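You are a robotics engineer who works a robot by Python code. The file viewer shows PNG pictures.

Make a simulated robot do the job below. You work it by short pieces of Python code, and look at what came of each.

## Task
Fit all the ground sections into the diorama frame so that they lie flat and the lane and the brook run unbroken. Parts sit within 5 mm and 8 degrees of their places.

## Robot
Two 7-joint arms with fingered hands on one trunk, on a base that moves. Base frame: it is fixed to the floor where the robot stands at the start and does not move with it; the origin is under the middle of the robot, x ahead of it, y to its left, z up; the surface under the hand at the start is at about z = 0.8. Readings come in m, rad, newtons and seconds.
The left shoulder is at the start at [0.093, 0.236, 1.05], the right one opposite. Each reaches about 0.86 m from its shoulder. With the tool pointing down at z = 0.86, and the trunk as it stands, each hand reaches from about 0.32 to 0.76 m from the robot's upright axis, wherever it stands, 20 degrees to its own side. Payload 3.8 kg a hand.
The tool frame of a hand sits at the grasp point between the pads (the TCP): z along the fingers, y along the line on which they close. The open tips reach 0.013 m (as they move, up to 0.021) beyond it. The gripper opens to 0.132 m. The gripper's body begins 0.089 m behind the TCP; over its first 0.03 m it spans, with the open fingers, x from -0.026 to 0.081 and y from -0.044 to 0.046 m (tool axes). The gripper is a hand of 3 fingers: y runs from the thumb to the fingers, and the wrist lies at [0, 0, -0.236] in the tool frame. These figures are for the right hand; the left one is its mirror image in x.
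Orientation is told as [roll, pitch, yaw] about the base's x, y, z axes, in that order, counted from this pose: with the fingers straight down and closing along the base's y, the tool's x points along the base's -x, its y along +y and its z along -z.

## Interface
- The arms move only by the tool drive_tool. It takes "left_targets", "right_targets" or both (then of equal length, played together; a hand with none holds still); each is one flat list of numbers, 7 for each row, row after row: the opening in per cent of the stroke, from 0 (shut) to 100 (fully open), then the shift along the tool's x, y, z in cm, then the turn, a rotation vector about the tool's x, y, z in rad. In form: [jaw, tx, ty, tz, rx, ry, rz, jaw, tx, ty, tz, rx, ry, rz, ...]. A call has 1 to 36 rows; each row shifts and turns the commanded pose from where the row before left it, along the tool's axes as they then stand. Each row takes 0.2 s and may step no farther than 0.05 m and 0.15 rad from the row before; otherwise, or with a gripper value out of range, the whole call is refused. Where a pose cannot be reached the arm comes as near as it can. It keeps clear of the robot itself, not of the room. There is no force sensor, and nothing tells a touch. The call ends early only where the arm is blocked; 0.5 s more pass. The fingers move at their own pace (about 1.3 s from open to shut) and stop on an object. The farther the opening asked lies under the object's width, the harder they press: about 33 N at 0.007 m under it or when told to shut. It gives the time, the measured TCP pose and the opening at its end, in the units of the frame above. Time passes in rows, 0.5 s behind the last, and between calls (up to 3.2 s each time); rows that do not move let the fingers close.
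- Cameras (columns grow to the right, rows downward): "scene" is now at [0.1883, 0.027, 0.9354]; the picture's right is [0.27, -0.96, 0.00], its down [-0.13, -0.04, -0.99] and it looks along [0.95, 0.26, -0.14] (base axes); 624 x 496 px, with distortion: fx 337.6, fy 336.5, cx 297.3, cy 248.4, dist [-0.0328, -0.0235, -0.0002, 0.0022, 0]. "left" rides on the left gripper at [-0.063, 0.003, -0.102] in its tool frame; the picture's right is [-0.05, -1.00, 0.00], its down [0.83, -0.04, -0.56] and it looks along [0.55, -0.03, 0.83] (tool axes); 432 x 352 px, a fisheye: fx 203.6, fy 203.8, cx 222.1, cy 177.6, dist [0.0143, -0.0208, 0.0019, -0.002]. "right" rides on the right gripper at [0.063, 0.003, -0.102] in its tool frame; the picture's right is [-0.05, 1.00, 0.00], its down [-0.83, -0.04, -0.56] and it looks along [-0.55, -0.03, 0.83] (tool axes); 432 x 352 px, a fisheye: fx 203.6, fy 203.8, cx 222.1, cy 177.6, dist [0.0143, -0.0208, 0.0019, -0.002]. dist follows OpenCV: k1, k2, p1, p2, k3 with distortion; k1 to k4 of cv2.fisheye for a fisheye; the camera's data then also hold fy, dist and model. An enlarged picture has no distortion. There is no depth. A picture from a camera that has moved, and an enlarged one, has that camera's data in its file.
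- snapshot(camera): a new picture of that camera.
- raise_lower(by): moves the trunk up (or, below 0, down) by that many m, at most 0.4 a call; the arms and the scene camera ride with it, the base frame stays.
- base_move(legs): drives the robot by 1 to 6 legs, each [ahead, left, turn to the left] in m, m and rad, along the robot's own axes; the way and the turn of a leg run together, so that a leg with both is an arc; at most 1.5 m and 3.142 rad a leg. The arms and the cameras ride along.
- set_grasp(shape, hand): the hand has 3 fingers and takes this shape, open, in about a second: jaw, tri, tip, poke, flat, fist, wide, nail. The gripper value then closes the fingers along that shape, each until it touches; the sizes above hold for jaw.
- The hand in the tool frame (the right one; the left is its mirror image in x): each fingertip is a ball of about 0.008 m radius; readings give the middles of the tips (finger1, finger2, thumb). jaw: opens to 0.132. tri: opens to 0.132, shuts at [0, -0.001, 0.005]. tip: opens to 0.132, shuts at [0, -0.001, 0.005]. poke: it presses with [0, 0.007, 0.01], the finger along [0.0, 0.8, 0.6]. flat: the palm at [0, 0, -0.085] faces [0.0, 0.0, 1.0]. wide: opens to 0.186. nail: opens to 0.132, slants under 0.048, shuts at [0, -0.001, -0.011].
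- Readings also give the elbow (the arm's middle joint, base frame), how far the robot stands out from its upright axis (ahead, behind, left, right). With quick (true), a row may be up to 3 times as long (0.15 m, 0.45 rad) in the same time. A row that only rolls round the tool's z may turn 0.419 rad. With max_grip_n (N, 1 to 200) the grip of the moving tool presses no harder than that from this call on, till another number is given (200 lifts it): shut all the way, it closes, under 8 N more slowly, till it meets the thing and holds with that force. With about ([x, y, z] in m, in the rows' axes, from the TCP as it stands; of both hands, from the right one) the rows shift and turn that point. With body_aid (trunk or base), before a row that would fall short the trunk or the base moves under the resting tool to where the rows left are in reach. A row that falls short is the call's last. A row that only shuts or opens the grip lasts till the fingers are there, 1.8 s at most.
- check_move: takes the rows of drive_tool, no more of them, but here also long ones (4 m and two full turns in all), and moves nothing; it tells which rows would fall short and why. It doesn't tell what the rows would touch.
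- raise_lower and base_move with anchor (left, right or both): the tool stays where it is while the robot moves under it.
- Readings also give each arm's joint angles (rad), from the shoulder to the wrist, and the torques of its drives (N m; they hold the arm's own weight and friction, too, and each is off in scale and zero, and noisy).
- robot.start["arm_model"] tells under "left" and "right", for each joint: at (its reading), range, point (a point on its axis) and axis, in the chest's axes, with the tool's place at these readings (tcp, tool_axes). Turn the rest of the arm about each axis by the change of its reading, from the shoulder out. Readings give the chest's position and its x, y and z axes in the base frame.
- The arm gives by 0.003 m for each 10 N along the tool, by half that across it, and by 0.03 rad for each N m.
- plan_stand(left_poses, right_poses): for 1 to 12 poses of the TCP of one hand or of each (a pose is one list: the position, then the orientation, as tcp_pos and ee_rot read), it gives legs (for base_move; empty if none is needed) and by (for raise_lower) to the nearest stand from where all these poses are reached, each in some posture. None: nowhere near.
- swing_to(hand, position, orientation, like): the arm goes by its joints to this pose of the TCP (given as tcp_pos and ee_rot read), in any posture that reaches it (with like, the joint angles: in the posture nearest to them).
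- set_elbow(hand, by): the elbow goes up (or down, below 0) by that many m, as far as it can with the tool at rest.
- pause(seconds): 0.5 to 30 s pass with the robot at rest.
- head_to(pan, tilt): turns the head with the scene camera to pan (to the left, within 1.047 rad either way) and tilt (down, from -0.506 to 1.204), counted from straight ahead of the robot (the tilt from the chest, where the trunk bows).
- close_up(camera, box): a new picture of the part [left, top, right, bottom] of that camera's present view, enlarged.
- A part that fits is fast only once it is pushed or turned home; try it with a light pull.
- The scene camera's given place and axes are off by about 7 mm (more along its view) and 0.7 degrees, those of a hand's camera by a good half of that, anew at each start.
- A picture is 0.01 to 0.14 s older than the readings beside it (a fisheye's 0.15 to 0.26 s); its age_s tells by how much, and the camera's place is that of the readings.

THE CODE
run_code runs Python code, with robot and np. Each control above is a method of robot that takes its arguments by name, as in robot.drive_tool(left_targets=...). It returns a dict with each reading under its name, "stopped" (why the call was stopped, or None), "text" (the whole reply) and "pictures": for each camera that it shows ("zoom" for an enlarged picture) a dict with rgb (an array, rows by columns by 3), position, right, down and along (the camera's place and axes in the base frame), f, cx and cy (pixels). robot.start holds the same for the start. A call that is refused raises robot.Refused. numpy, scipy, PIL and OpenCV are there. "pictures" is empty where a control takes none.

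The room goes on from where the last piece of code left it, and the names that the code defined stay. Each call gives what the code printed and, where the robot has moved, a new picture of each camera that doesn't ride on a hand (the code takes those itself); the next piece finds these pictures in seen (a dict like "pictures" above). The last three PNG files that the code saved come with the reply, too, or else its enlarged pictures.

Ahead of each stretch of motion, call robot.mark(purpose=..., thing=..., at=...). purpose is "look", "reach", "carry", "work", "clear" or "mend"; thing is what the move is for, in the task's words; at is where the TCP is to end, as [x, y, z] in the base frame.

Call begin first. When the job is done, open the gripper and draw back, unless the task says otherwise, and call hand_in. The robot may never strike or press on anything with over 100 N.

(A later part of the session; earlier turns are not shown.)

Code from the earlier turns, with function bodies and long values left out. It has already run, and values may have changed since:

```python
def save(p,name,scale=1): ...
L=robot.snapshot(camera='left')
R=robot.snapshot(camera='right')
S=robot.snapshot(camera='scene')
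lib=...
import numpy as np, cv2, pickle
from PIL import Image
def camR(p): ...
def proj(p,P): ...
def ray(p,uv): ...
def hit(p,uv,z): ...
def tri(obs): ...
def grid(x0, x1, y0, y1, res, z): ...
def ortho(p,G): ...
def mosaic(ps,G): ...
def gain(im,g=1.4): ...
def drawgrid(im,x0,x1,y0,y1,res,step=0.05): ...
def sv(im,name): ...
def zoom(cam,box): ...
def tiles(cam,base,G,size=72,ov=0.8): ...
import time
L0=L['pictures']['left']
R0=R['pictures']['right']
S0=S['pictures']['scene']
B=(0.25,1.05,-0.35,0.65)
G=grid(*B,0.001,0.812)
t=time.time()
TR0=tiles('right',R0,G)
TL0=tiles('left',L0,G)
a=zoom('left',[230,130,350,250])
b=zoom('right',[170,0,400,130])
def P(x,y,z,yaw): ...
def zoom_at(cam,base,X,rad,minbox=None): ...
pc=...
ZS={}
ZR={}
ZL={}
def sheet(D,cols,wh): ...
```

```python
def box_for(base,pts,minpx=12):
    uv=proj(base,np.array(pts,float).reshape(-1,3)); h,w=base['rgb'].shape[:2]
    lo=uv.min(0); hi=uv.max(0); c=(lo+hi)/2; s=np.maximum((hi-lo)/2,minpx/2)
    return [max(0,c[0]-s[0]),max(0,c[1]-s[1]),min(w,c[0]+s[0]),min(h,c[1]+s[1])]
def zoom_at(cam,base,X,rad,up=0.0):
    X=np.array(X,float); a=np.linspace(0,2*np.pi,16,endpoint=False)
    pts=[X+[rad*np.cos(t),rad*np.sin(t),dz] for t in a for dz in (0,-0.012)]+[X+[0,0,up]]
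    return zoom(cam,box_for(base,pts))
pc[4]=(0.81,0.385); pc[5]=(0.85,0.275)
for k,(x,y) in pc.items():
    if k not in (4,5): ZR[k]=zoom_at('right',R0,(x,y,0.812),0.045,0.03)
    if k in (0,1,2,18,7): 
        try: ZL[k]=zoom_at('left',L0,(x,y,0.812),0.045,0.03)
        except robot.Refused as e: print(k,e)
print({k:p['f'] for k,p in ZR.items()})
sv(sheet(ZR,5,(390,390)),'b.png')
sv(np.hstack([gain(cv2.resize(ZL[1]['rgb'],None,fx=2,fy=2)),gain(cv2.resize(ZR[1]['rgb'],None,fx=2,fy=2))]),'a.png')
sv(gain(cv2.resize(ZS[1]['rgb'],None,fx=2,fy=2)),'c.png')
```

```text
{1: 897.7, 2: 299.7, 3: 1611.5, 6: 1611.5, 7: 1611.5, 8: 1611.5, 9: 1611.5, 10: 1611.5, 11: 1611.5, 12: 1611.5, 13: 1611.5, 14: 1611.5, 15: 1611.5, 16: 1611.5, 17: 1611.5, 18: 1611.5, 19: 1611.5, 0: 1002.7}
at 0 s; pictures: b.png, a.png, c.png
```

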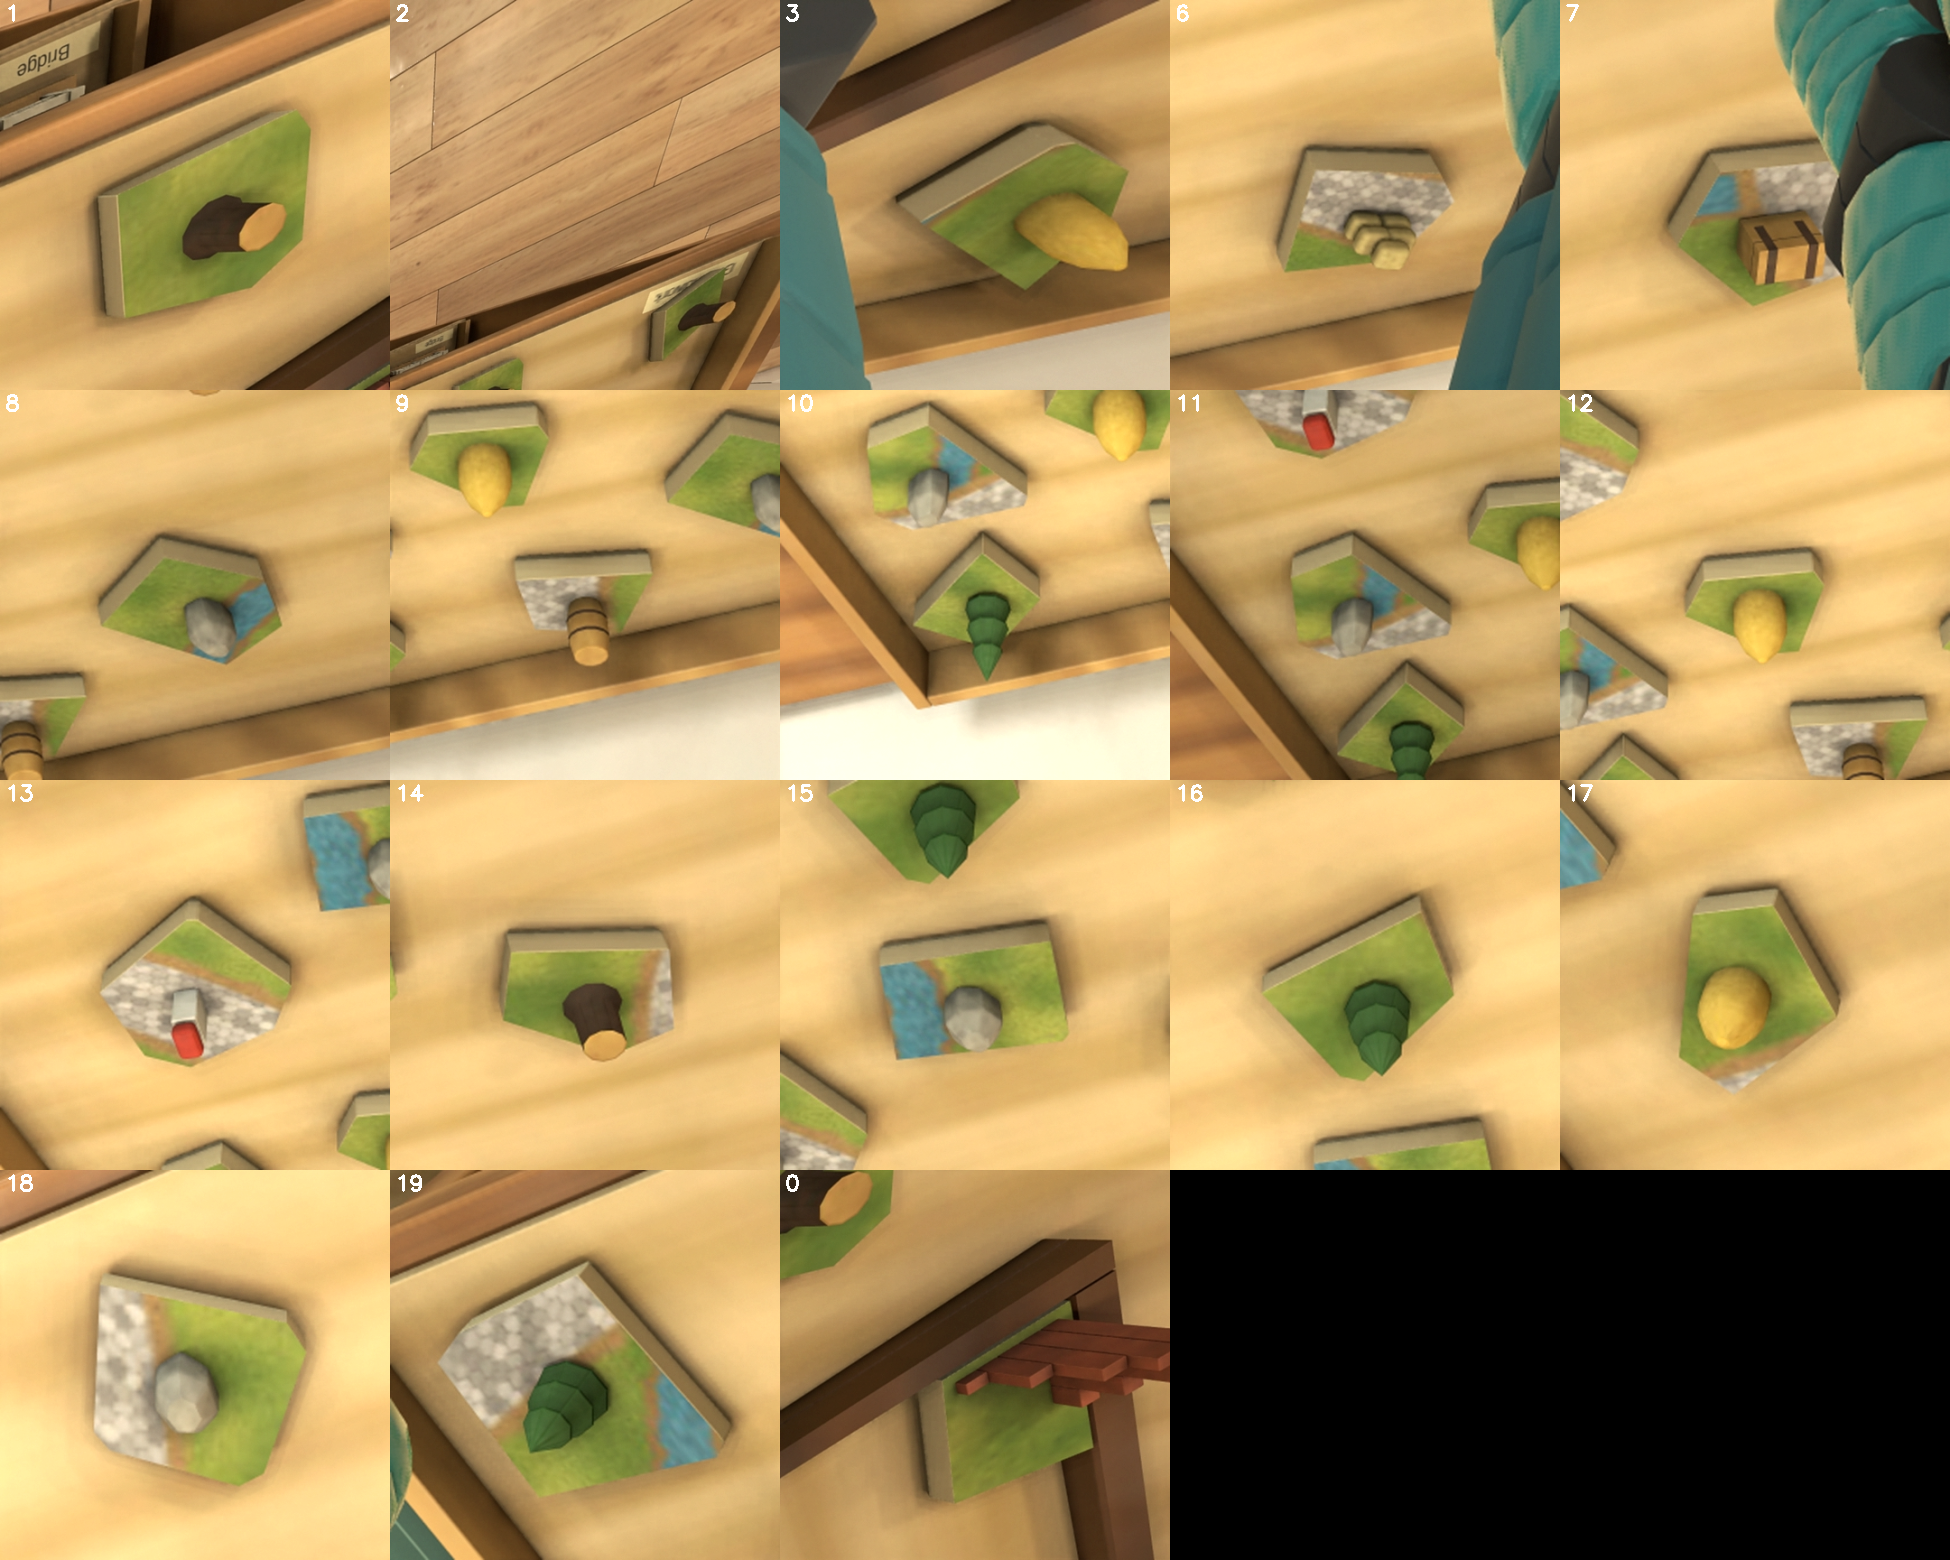

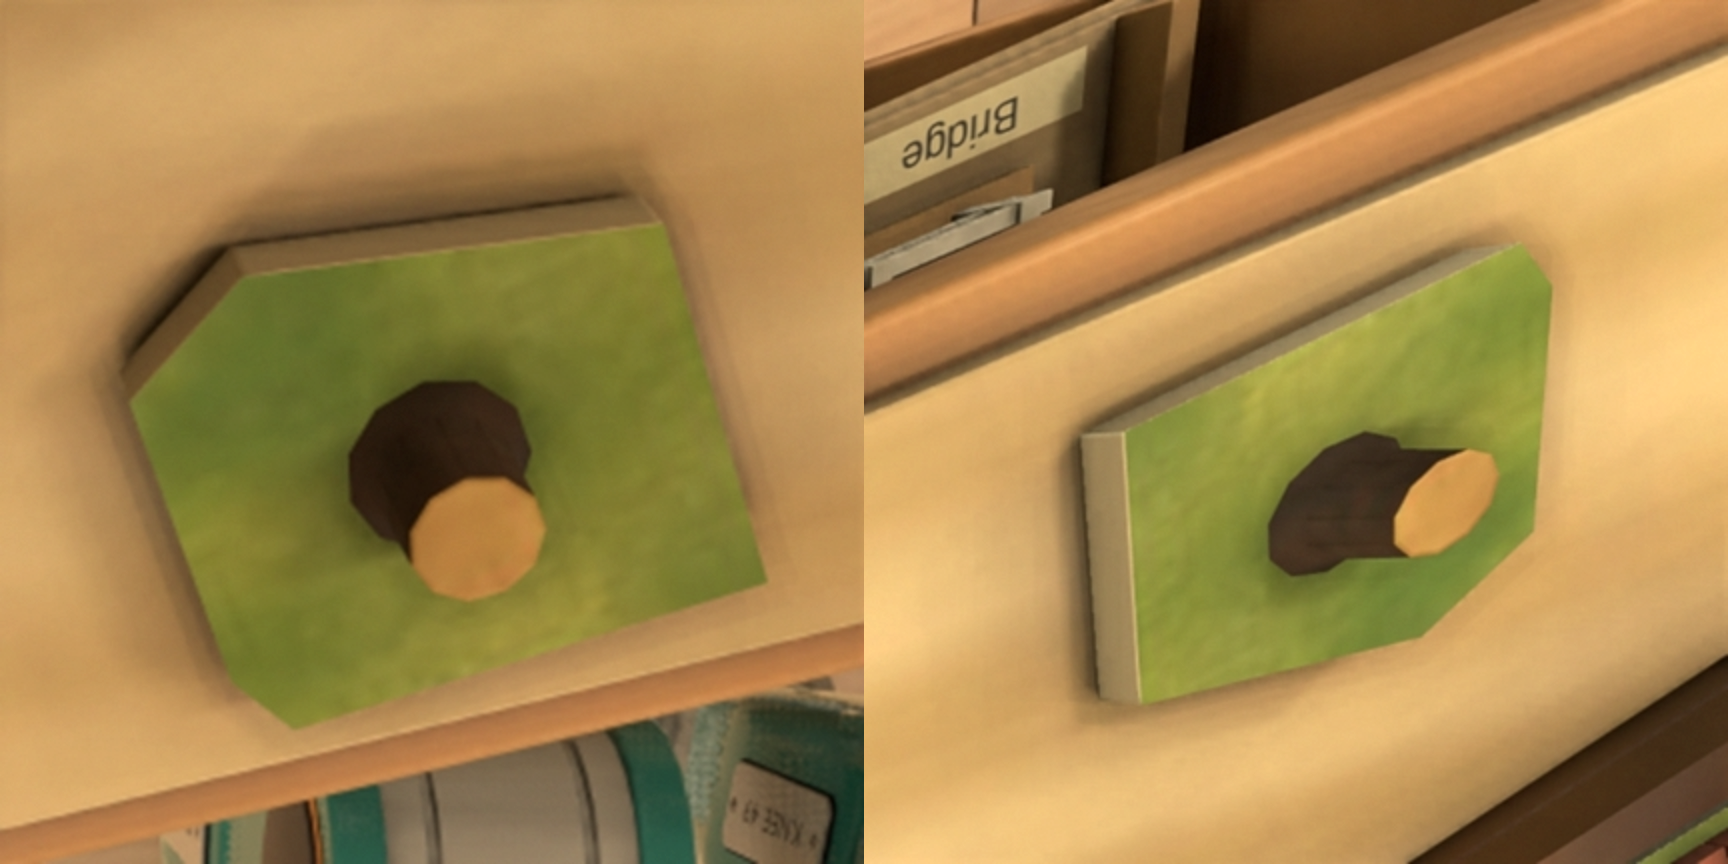

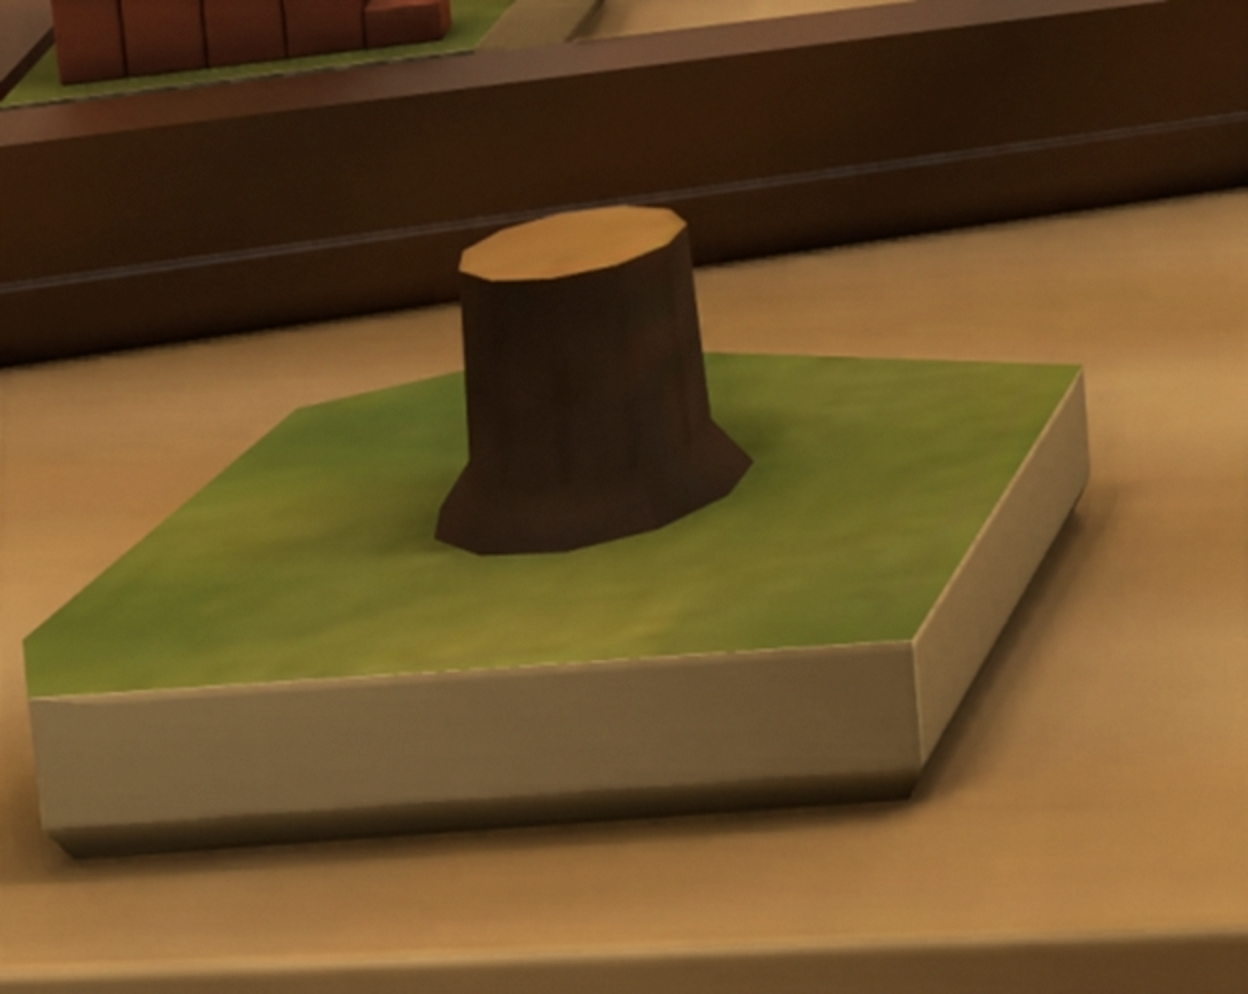

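```python
h=lambda u,v:((u-0.5)/2,(v-0.5)/2)
vL=[(767,580),(296,729),(236,688),(131,403),(243,276),(664,225)]
vR=[(1126-864,433),(1520-864,243),(1552-864,289),(1534-864,531),(1422-864,637),(1142-864,703)]
vS=[(914,640),(30,697),(23,640),(296,408),None,(1082,365)]
for a,b,c in zip(vL,vR,vS):
    o=[(ZL[1],h(*a)),(ZR[1],h(*b))]
    X,e=tri(o); print('LR',X.round(4),np.round(e,4),end=' ')
    if c:
        X,e=tri([o[0],(ZS[1],h(*c))]); print('LS',X.round(4),np.round(e,4),end=' ')
        X,e=tri([o[1],(ZS[1],h(*c))]); print('RS',X.round(4),np.round(e,4),end=' ')
    print()
X,e=tri([(ZL[1],h(478,538)),(ZR[1],h(1446-864,502)),(ZS[1],h(573,243))]); print('stump top',X,e)
# heights along the vertical edge at the near corner
X0=hit(ZS[1],h(914,640),0.815)
def zat(p,uv,XY):
    d=ray(p,uv); o=np.array(p['position']); t=np.dot(np.array(XY[:2])-o[:2],d[:2])/np.dot(d[:2],d[:2]); return (o+t*d)
print(X0,zat(ZS[1],h(921,768),X0),zat(ZS[1],h(912,798),X0+[0.001,0.002,0]))
```

```text
LR [0.3776 0.214  0.8208] [0.0026 0.0026] LS [0.375  0.2126 0.8139] [0.0031 0.0031] RS [0.3759 0.22   0.8124] [0.0017 0.0017] 
LR [0.3567 0.2621 0.8215] [0.0031 0.0031] LS [0.353  0.2613 0.8138] [0.0034 0.0034] RS [0.3543 0.271  0.8121] [0.0015 0.0015] 
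LR [0.3623 0.2698 0.8225] [0.0026 0.0026] LS [0.358  0.2689 0.814 ] [0.0033 0.0033] RS [0.3604 0.2799 0.8117] [0.0015 0.0015] 
LR [0.3946 0.286  0.8226] [0.0027 0.0027] LS [0.3912 0.2857 0.8138] [0.0034 0.0034] RS [0.3936 0.2963 0.8119] [0.0016 0.0016] 
LR [0.409  0.2764 0.8225] [0.0025 0.0025] 
LR [0.4164 0.2347 0.8217] [0.0022 0.0022] LS [0.414  0.2337 0.8141] [0.0032 0.0032] RS [0.416  0.2417 0.8124] [0.0016 0.0016] 
stump top [0.3870629  0.25378031 0.83533025] [0.004564774817712165, 0.0037207559111332336, 0.0035952401214591574]
[0.37117238 0.21320262 0.815     ] [0.37104348 0.21332904 0.80592448] [0.37205847 0.21531378 0.80289332]
at 0 s; pictures: none, as the robot has not moved
```

```python
ZT=0.815; RES=0.0002; HW=0.045
def oview(p,c,z=ZT,hw=HW,res=RES):
    G=grid(c[0]-hw,c[0]+hw,c[1]-hw,c[1]+hw,res,z); return gain(ortho(p,G)[0],1.3)
src={k:ZR[k] for k in ZR}; src[1]=ZL[1]; src[2]=ZL[2]; src[0]=ZL[0]; src[4]=ZS[4]; src[5]=ZS[5]
pc[0]=(0.45,0.355); pc[3]=(0.768,0.505)
def tick(im,step=50):
    im=im.copy()
    for i in range(0,im.shape[1],step):
        for j in range(0,im.shape[0],step):
            cv2.circle(im,(i,j),1,(255,0,255),-1)
    return im
OV={k:tick(oview(src[k],pc[k])) for k in sorted(src)}
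def sheet2(D,keys,cols):
    ims=[]
    for k in keys:
        im=D[k].copy(); cv2.putText(im,str(k),(5,20),0,0.7,(255,255,255),2); ims.append(im)
    while len(ims)%cols: ims.append(np.zeros_like(ims[0]))
    return np.vstack([np.hstack(ims[i:i+cols]) for i in range(0,len(ims),cols)])
sv(sheet2(OV,[0,1,2,3,4,5,6,7,8],3),'a.png'); sv(sheet2(OV,[9,10,11,12,13,14],3),'b.png'); sv(sheet2(OV,[15,16,17,18,19],3),'c.png')
```

```text
at 0 s; pictures: a.png, b.png, c.png
```

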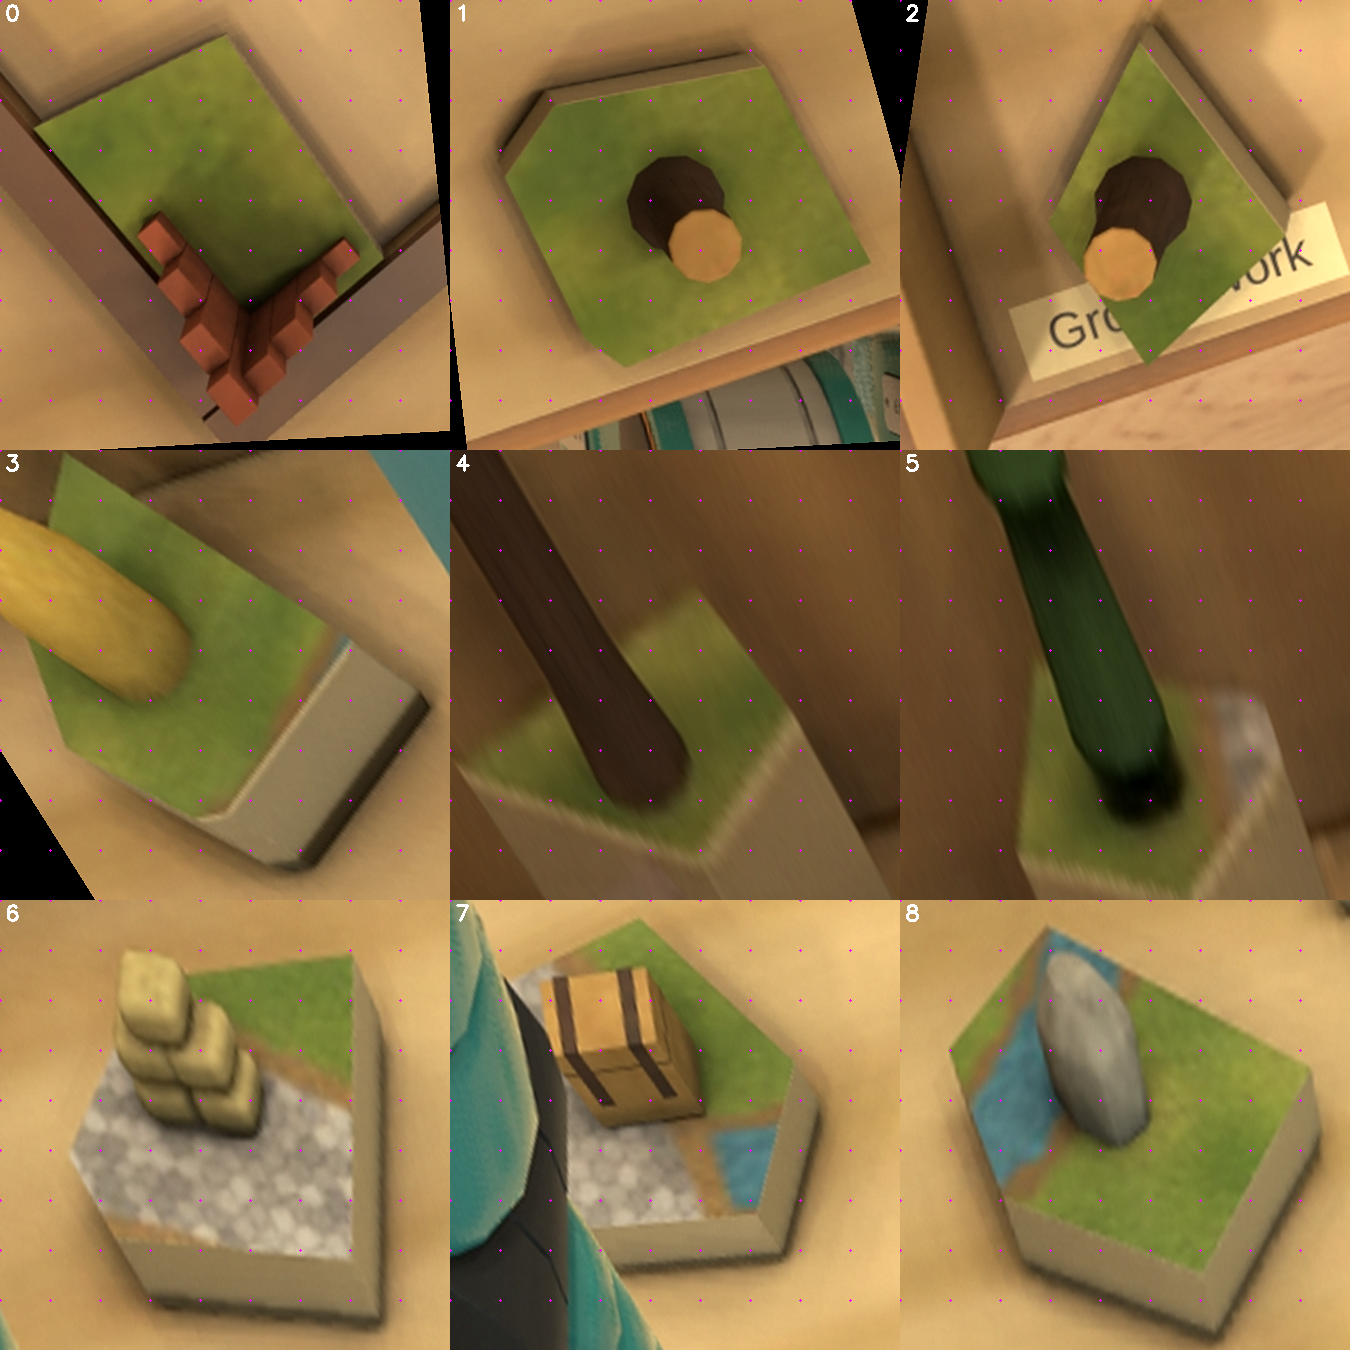

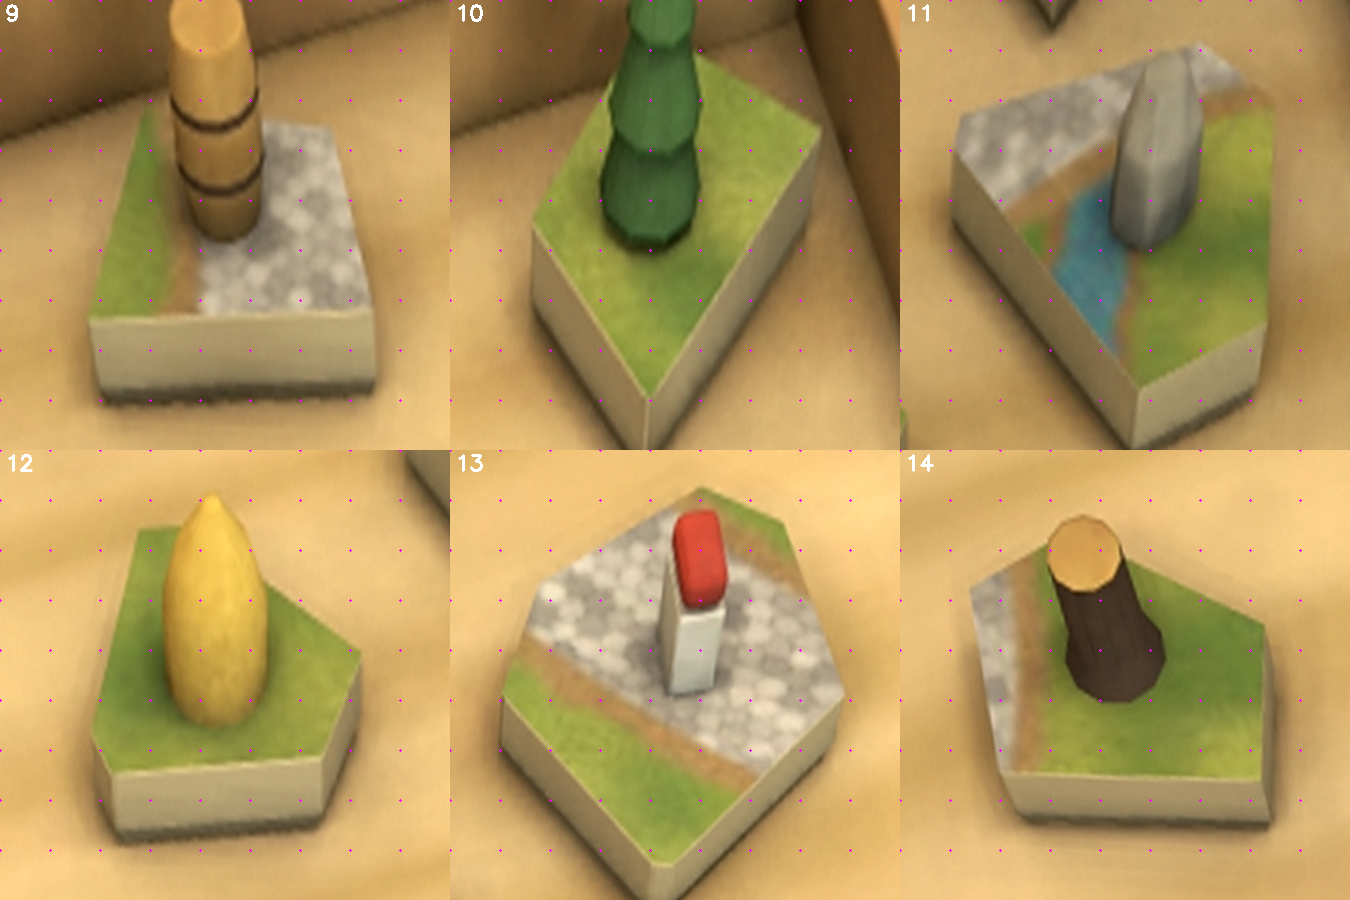

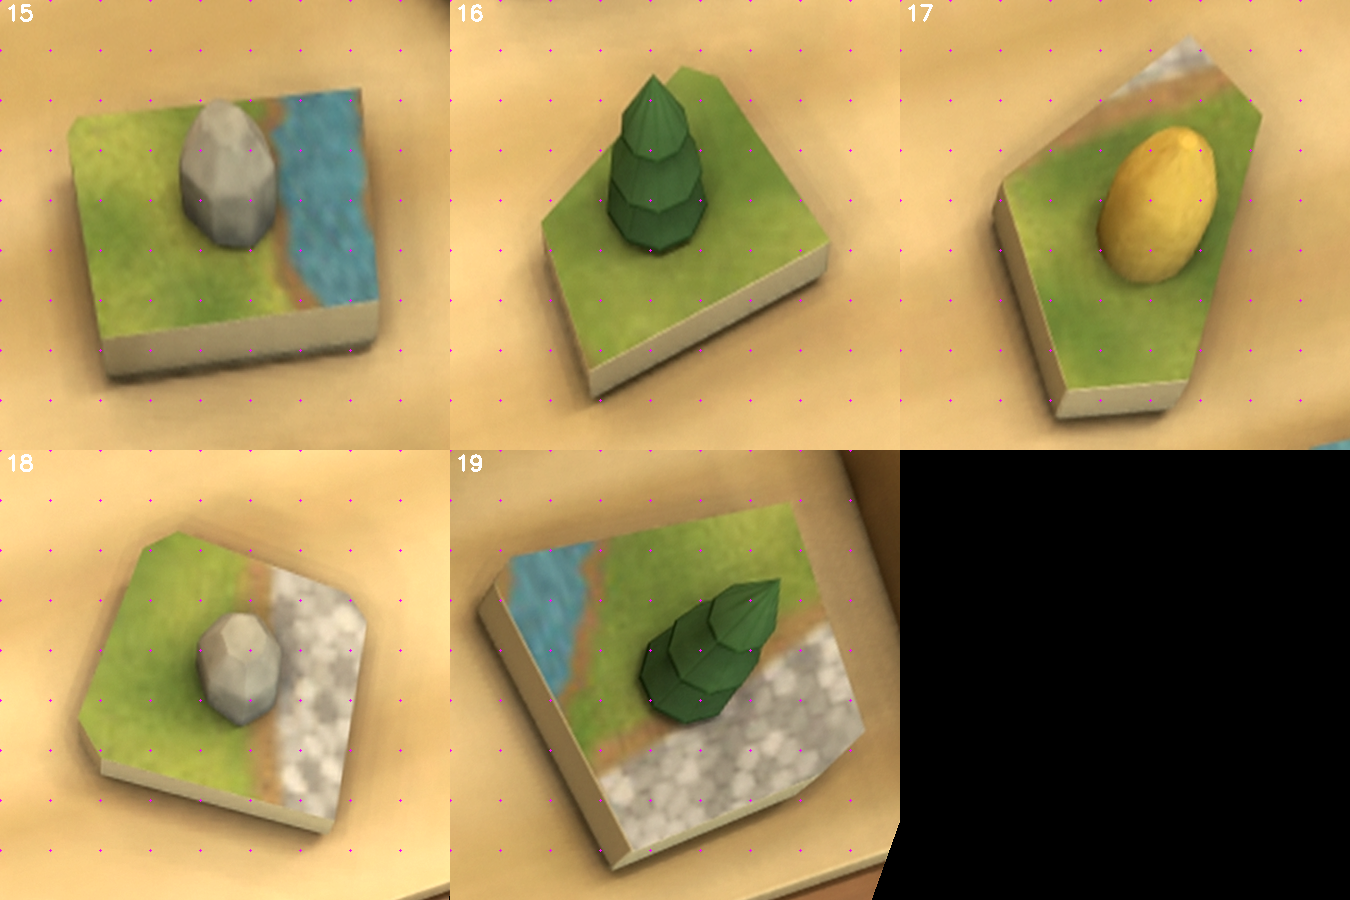

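```python
px={0:[(35,129),(227,34),(382,255),(240,373)],
1:[(55,177),(100,104),(317,66),(420,263),(175,367),(136,339)],
2:[(240,43),(385,236),(247,363),(148,216)],
3:[(65,0),(352,188),(230,360),(200,368),(68,298),(25,176)],
4:[(10,315),(245,138),(345,265),(255,410)],
5:[(120,405),(135,200),(365,250),(378,310),(290,445)],
6:[(353,54),(352,358),(116,338),(70,255),(146,78)],
7:[(188,17),(343,165),(307,311),(110,330),(40,90)],
8:[(148,28),(410,168),(305,368),(106,302),(50,152)],
9:[(90,319),(146,105),(330,128),(373,308)],
10:[(198,395),(83,220),(192,22),(372,130)],
11:[(52,152),(62,115),(298,42),(375,102),(367,320),(240,390)],
12:[(138,78),(195,76),(362,203),(323,305),(113,322),(91,283)],
13:[(253,37),(333,72),(394,245),(218,413),(204,413),(52,245),(92,133)],
14:[(70,140),(175,80),(366,175),(361,330),(103,321)],
15:[(68,137),(79,118),(361,89),(378,298),(102,339)],
16:[(232,66),(270,77),(379,241),(140,371),(91,222)],
17:[(290,36),(362,115),(287,380),(168,390),(102,183)],
18:[(178,81),(345,142),(367,172),(333,369),(101,308),(79,267),(143,98)],
19:[(62,107),(341,52),(414,280),(360,327),(180,399),(44,132)]}
def area(P): return 0.5*np.sum(P[:,0]*np.roll(P[:,1],-1)-P[:,1]*np.roll(P[:,0],-1))
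def ccw(P): return P if area(P)>0 else P[::-1].copy()
def px2w(k,q):
    q=np.array(q,float); return np.stack([pc[k][0]+HW-(q[:,1]+.5)*RES, pc[k][1]+HW-(q[:,0]+.5)*RES],-1)
PW={k:ccw(px2w(k,q)) for k,q in px.items()}
def desc(P):
    E=np.roll(P,-1,0)-P; Ls=np.linalg.norm(E,axis=1)*1000; a=np.arctan2(E[:,1],E[:,0]); ang=180-np.degrees((a-np.roll(a,1))%(2*np.pi))
    return ' '.join('<%d> %.1f'%(round(x),l) for x,l in zip(ang,Ls))
for k in PW: print(k,desc(PW[k]),'A',round(area(PW[k])*1e6))
print(sum(area(P) for P in PW.values())*1e6, sum(np.linalg.norm(np.roll(P,-1,0)-P,axis=1).sum() for P in PW.values())*1000)
sv(tick(oview(ZL[7],pc[7])),'a.png')
B=(0.38,0.78,0.16,0.58); G=grid(*B,0.0004,0.82)
sv(np.hstack([drawgrid(gain(mosaic(TL0,G)),*B,0.0004),drawgrid(gain(mosaic(TR0,G)),*B,0.0004)]),'b.png')
try:
    import shapely; print('shapely')
except Exception as e: print(e)
```

```text
0 <90> 36.9 <95> 54.0 <99> 42.8 <76> 63.7 A 2320
1 <152> 9.6 <121> 53.2 <85> 44.5 <108> 44.1 <132> 17.2 <122> 36.2 A 2805
2 <118> 35.4 <81> 37.5 <96> 48.3 <65> 39.2 A 1514
3 <148> 25.9 <137> 29.9 <137> 6.2 <140> 42.2 <88> 68.6 <70> 36.1 A 2720
4 <101> 34.1 <110> 32.3 <91> 58.8 <58> 52.6 A 1832
5 <110> 32.2 <135> 12.3 <114> 47.1 <82> 41.1 <99> 34.9 A 1822
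6 <120> 38.5 <128> 19.0 <124> 47.4 <85> 60.8 <83> 41.7 A 2786
7 <100> 50.0 <101> 39.6 <109> 30.1 <120> 42.9 <110> 33.0 A 2575
8 <121> 32.0 <129> 41.9 <99> 45.2 <90> 59.4 <100> 31.6 A 2921
9 <79> 37.0 <111> 37.1 <98> 44.2 <73> 56.6 A 1842
10 <88> 42.0 <88> 45.2 <118> 41.9 <67> 63.4 A 2167
11 <99> 29.0 <121> 43.6 <126> 19.5 <125> 49.4 <122> 7.7 <127> 60.7 A 2893
12 <138> 9.0 <115> 42.1 <116> 21.8 <106> 42.0 <141> 11.4 <105> 42.1 A 1849
13 <140> 23.8 <118> 45.3 <132> 2.8 <136> 48.7 <114> 36.7 <133> 17.5 <126> 37.5 A 3137
14 <102> 51.6 <90> 31.0 <115> 42.7 <124> 24.2 <109> 36.8 A 2278
15 <91> 55.8 <94> 41.9 <89> 56.7 <126> 4.4 <140> 41.0 A 2485
16 <120> 31.4 <80> 54.4 <85> 39.4 <140> 7.9 <116> 42.1 A 1892
17 <110> 43.5 <103> 23.9 <111> 55.1 <122> 21.4 <94> 47.7 A 2291
18 <137> 36.1 <131> 9.3 <133> 48.0 <85> 40.0 <134> 7.4 <146> 35.6 <134> 7.8 A 2287
19 <117> 59.9 <95> 38.8 <161> 14.3 <113> 47.9 <97> 56.9 <137> 6.2 A 3256
47670.079999999994 3848.794938802662
No module named 'shapely'
at 0 s; pictures: a.png
```

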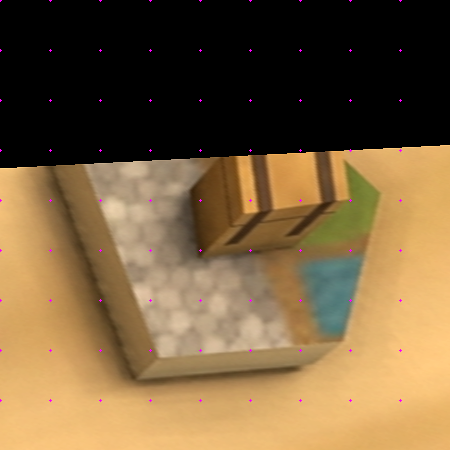

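```python
px[7]=[(188,17),(343,165),(307,311),(122,328),(33,90)]
PW={k:ccw(px2w(k,q)) for k,q in px.items()}
sv(np.hstack([drawgrid(gain(mosaic(TL0,G)),*B,0.0004),drawgrid(gain(mosaic(TR0,G)),*B,0.0004)])[:, 50:2000],'b.png')
def rot2(a): return np.array([[np.cos(a),-np.sin(a)],[np.sin(a),np.cos(a)]])
def offset(P,d):
    E=np.roll(P,-1,0)-P; N=np.stack([E[:,1],-E[:,0]],-1); N/=np.linalg.norm(N,axis=1,keepdims=True)
    c=(N*P).sum(1)+d
    return np.array([np.linalg.solve(np.array([N[i-1],N[i]]),[c[i-1],c[i]]) for i in range(len(P))])
def cent(P):
    Q=np.roll(P,-1,0); w=P[:,0]*Q[:,1]-P[:,1]*Q[:,0]; return ((P+Q)*w[:,None]).sum(0)/(3*w.sum())
CEL={k:offset((P-cent(P))*1000,0.7) for k,P in PW.items()}
for k in CEL: print(k,desc(CEL[k]/1000))
```

```text
0 <90> 38.3 <95> 55.2 <99> 44.3 <76> 65.3
1 <152> 10.2 <121> 54.4 <85> 45.7 <108> 44.9 <132> 17.9 <122> 36.8
2 <118> 36.7 <81> 39.0 <96> 50.0 <65> 40.7
3 <148> 26.3 <137> 30.4 <137> 6.7 <140> 43.2 <88> 70.4 <70> 37.3
4 <101> 35.2 <110> 33.5 <91> 60.8 <58> 54.4
5 <110> 33.0 <135> 13.0 <114> 48.3 <82> 42.5 <99> 36.0
6 <120> 39.3 <128> 19.7 <124> 48.5 <85> 62.3 <83> 42.9
7 <95> 52.0 <105> 38.2 <109> 31.0 <120> 43.7 <111> 35.4
8 <121> 32.8 <129> 42.9 <99> 46.5 <90> 60.7 <100> 32.6
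9 <79> 38.4 <111> 38.2 <98> 45.8 <73> 58.4
10 <88> 43.4 <88> 46.4 <118> 43.4 <67> 65.2
11 <99> 30.0 <121> 44.4 <126> 20.2 <125> 50.2 <122> 8.4 <127> 61.6
12 <138> 9.7 <115> 43.0 <116> 22.8 <106> 42.7 <141> 12.2 <105> 42.9
13 <140> 24.5 <118> 46.0 <132> 3.4 <136> 49.4 <114> 37.4 <133> 18.1 <126> 38.1
14 <102> 52.9 <90> 32.2 <115> 43.5 <124> 25.1 <109> 37.9
15 <91> 57.1 <94> 43.3 <89> 57.8 <126> 5.0 <140> 41.9
16 <120> 32.6 <80> 56.0 <85> 40.4 <140> 8.6 <116> 42.9
17 <110> 44.5 <103> 24.9 <111> 56.0 <122> 22.4 <94> 48.9
18 <137> 36.7 <131> 9.9 <133> 49.0 <85> 41.0 <134> 7.9 <146> 36.1 <134> 8.4
19 <117> 61.0 <95> 39.5 <161> 14.9 <113> 49.0 <97> 57.8 <137> 6.9
at 0 s; pictures: b.png
```

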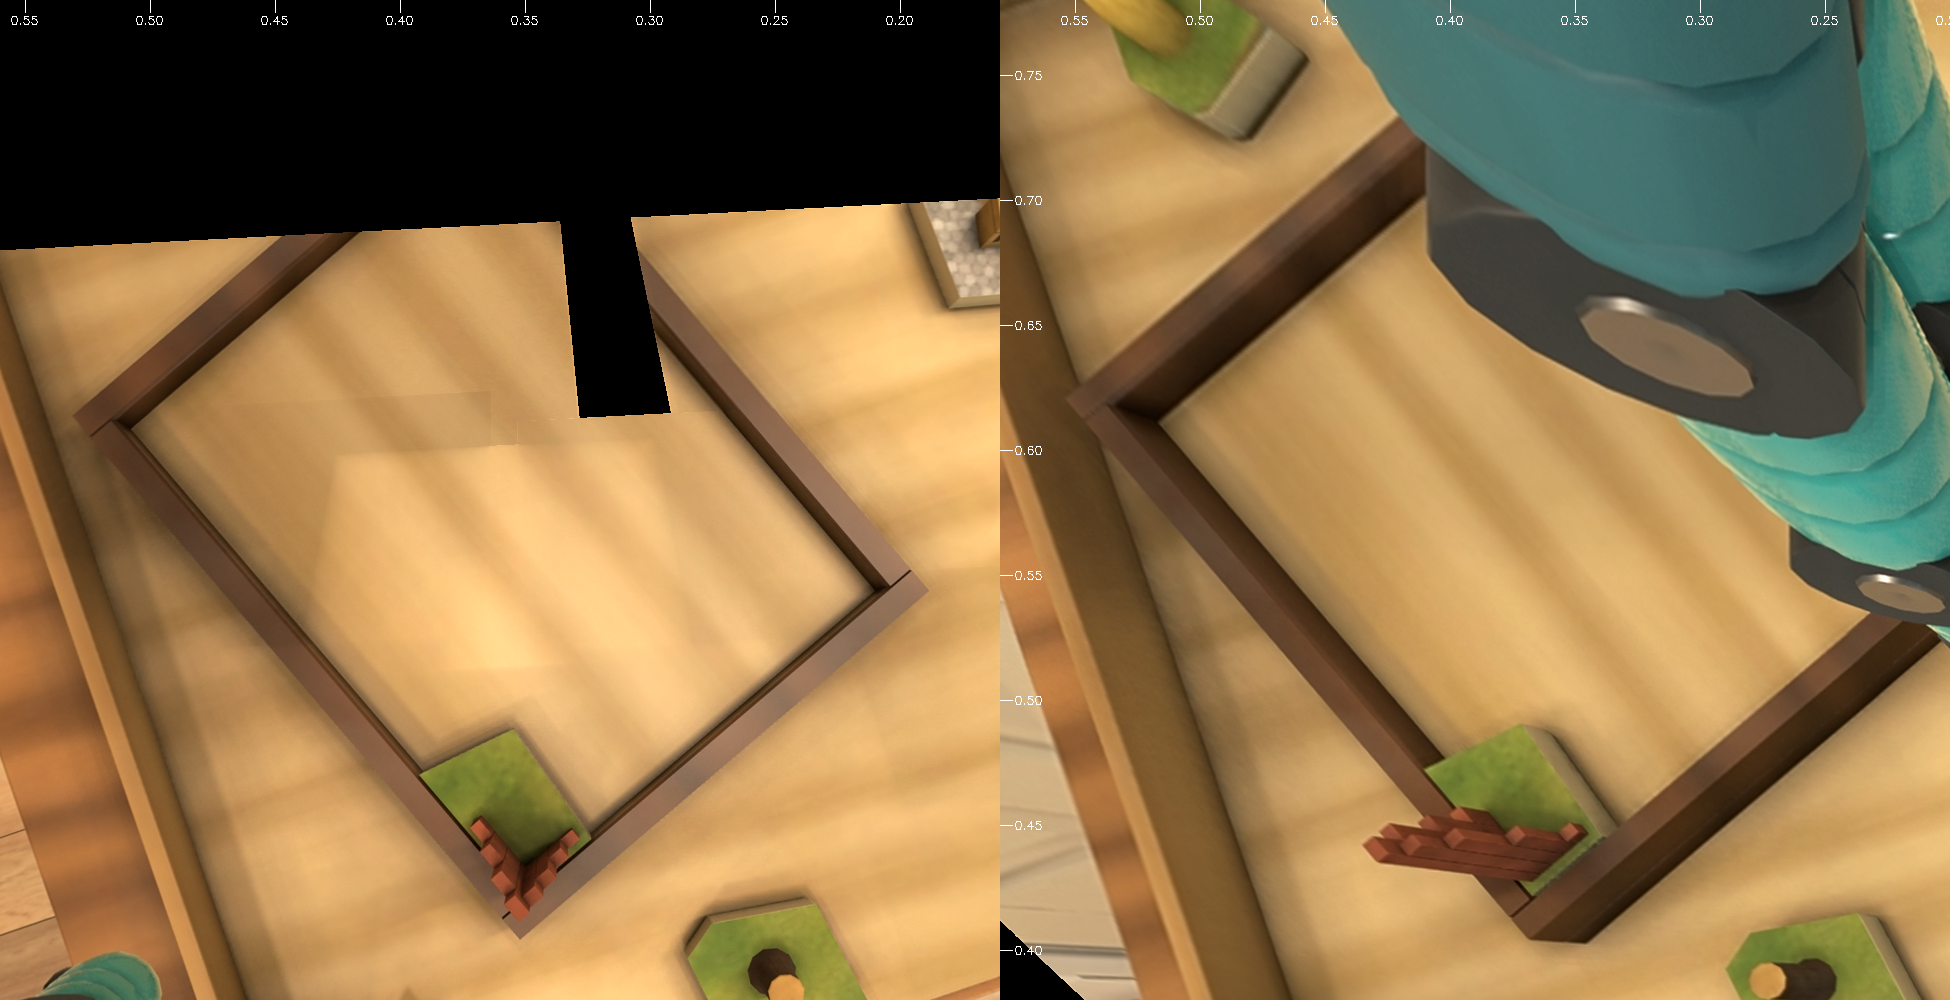

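```python
FW,FH=193.,252.
scl={k:(1.0 if k in (0,1,2) else 0.985) for k in PW}; scl[0]=0.985; scl[3]=0.96
CEL={k:offset((P-cent(P))*1000*scl[k],0.7) for k,P in PW.items()}
def fit2(A,Bp,w=None):
    w=np.ones(len(A)) if w is None else np.array(w,float)
    ca=(A*w[:,None]).sum(0)/w.sum(); cb=(Bp*w[:,None]).sum(0)/w.sum(); a=A-ca; b=Bp-cb
    th=np.arctan2((w*(a[:,0]*b[:,1]-a[:,1]*b[:,0])).sum(),(w*(a*b).sum(1)).sum()); return th,cb-rot2(th)@ca
def ap(P,T): return P@rot2(T[0]).T+T[1]
def ovl(A,Bp): return cv2.intersectConvexConvex(A.astype(np.float32),Bp.astype(np.float32))[0]
FR=np.array([[0,0],[FW,0],[FW,FH],[0,FH]])
T0=fit2(CEL[0][[0,1,3]],np.array([[0,0],[37.7,0],[0,64.3]]))
def matches(Q,pl,tol=5):
    A=[];Bq=[];s=0;Q1=np.roll(Q,-1,0);Ls=np.linalg.norm(Q1-Q,axis=1)
    for i in range(len(Q)):
        if Ls[i]<12: continue
        done=False
        for P in pl:
            P1=np.roll(P,-1,0); d=np.maximum(np.linalg.norm(P1-Q[i],axis=1),np.linalg.norm(P-Q1[i],axis=1)); j=d.argmin()
            if d[j]<tol: A+=[i,(i+1)%len(Q)]; Bq+=[P1[j],P[j]]; s+=Ls[i]*(1-(d[j]/tol)**2); done=True;break
        if done: continue
        for ax,val in ((0,0),(0,FW),(1,0),(1,FH)):
            d=max(abs(Q[i,ax]-val),abs(Q1[i,ax]-val))
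            if d<tol:
                for ii in (i,(i+1)%len(Q)):
                    q=Q[ii].copy(); q[ax]=val; A.append(ii); Bq.append(q)
                s+=Ls[i]*(1-(d/tol)**2)
    return A,Bq,s
def expand(st):
    sc,Ts=st; pl=[ap(CEL[k],T) for k,T in Ts.items()]; op=[]
    for n,P in enumerate(pl):
        P1=np.roll(P,-1,0)
        for i in range(len(P)):
            e=P1[i]-P[i]; l=np.linalg.norm(e)
            if l<18: continue
            m=(P[i]+P1[i])/2+np.array([e[1],-e[0]])/l*8
            if not(0<m[0]<FW and 0<m[1]<FH): continue
            if any(cv2.pointPolygonTest(Q.astype(np.float32),(float(m[0]),float(m[1])),False)>0 for Q in pl): continue
            op.append((m[1]+0.8*m[0],P[i],P1[i],l))
    op.sort(key=lambda x:x[0]); out=[]
    if not op: return out
    _,a,b,l=op[0]
    for k,C in CEL.items():
        if k in Ts: continue
        for i in range(len(C)):
            j=(i+1)%len(C)
            if abs(np.linalg.norm(C[j]-C[i])-l)>(7 if k in(3,4,5) else 4.5): continue
            T=fit2(C[[i,j]],np.array([b,a]))
            for it in range(3):
                A,Bq,s=matches(ap(C,T),pl,7 if it<2 else 6)
                if len(A)<2: break
                if it<2: T=fit2(C[A],np.array(Bq))
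            Q=ap(C,T); o=sum(ovl(Q,P) for P in pl)+area(Q)-ovl(Q,FR)
            if o<220: out.append((sc+s-0.35*o,{**Ts,k:T}))
    return out
beam=[(0,{0:T0})]; t=time.time()
for d in range(19):
    nb=[x for st in beam for x in expand(st)]
    if not nb: break
    nb.sort(key=lambda x:-x[0]); beam=nb[:40]; print(d,len(nb),round(beam[0][0]),list(beam[0][1]),round(time.time()-t))
def render(Ts,s=4):
    W,H=int((FW+20)*s),int((FH+20)*s); im=np.zeros((H,W,3),np.uint8)
    U,V=np.meshgrid(np.arange(W),np.arange(H)); XY=np.stack([U/s-10,(H-V)/s-10],-1)
    for k,T in Ts.items():
        loc=(XY-T[1])@rot2(T[0]); Wd=loc/1000/scl[k]+cent(PW[k])
        o=gain(ortho(src[k],np.dstack([Wd,np.full((H,W),ZT)]))[0],1.3)
        Q=ap(offset(CEL[k],-0.7),T); q=np.stack([(Q[:,0]+10)*s,H-(Q[:,1]+10)*s],-1).round().astype(np.int32)
        m=np.zeros((H,W),np.uint8); cv2.fillPoly(m,[q],1); im[m>0]=o[m>0]; cv2.putText(im,str(k),tuple(q.mean(0).astype(int)),0,0.8,(255,255,255),2)
    cv2.rectangle(im,(10*s,10*s),(W-10*s,H-10*s),(255,0,0),1); return im
sv(render(beam[0][1]),'a.png')
```

```text
0 12 98 [0, 1] 0
1 213 176 [0, 1, 8] 1
2 424 272 [0, 1, 8, 9] 3
3 207 347 [0, 1, 12, 9, 2] 4
4 216 422 [0, 1, 12, 9, 2, 5] 6
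5 525 528 [0, 1, 12, 9, 2, 5, 14] 9
6 618 616 [0, 1, 12, 9, 2, 5, 14, 13] 12
7 159 688 [0, 1, 12, 9, 2, 5, 14, 13, 18] 14
8 174 765 [0, 1, 12, 9, 2, 5, 14, 13, 18, 16] 16
9 22 903 [0, 1, 12, 9, 2, 5, 14, 13, 18, 16, 10] 19
10 57 957 [0, 1, 12, 9, 2, 5, 14, 13, 18, 16, 10, 19] 21
11 88 1031 [0, 1, 12, 9, 2, 5, 14, 13, 18, 16, 10, 19, 7] 23
12 123 1161 [0, 1, 12, 9, 2, 5, 14, 13, 18, 16, 10, 19, 7, 8] 26
13 24 1303 [0, 1, 12, 9, 2, 5, 14, 13, 18, 16, 10, 19, 7, 8, 15] 29
14 54 1390 [0, 1, 12, 9, 2, 5, 14, 13, 18, 16, 10, 19, 7, 8, 15, 11] 30
15 36 1490 [0, 1, 12, 9, 2, 5, 14, 13, 18, 16, 10, 19, 7, 8, 15, 11, 6] 31
16 8 1610 [0, 1, 12, 9, 2, 5, 14, 13, 18, 16, 10, 19, 7, 8, 15, 11, 6, 3] 33
17 24 1736 [0, 1, 12, 9, 2, 5, 14, 13, 18, 16, 10, 19, 7, 8, 15, 11, 6, 3, 17] 33
18 2 1898 [0, 1, 12, 9, 2, 5, 14, 13, 18, 16, 10, 19, 7, 8, 15, 11, 6, 3, 17, 4] 34
at 0 s; pictures: a.png
```

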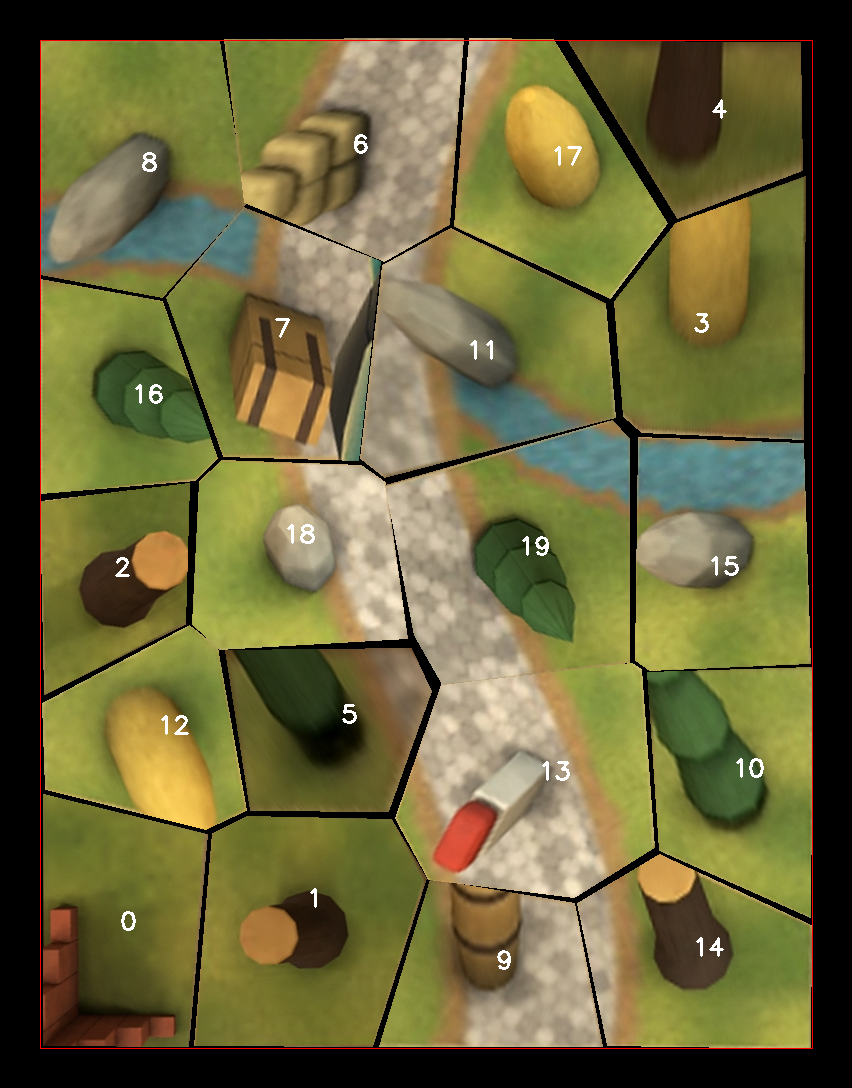

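```python
SOL=beam[0][1]; pickle.dump(dict(SOL=SOL,CEL=CEL,PW=PW,scl=scl,ZR=ZR,ZL=ZL,ZS=ZS,pc=pc),open('sol0.pkl','wb'))
za=zoom('right',[100,60,230,170]); zb=zoom('right',[240,20,380,100]); zk=zoom('right',[190,0,290,40])
sv(np.hstack([gain(cv2.resize(q['rgb'],None,fx=2,fy=2)) for q in (za,zb)]),'a.png')
zs=zoom('scene',[0,380,624,496]); sv(gain(cv2.resize(zs['rgb'],None,fx=2,fy=2),2.2),'b.png')
print('knee', tri([(a if False else zoom('left',[230,130,350,250]),h(290,280)),(zoom('right',[170,0,400,130]),h(245,255))]))
```

```text
knee (array([0.11639639, 0.10320613, 0.45445897]), [0.010281107064120876, 0.010281107064120932])
at 0 s; pictures: a.png, b.png
```

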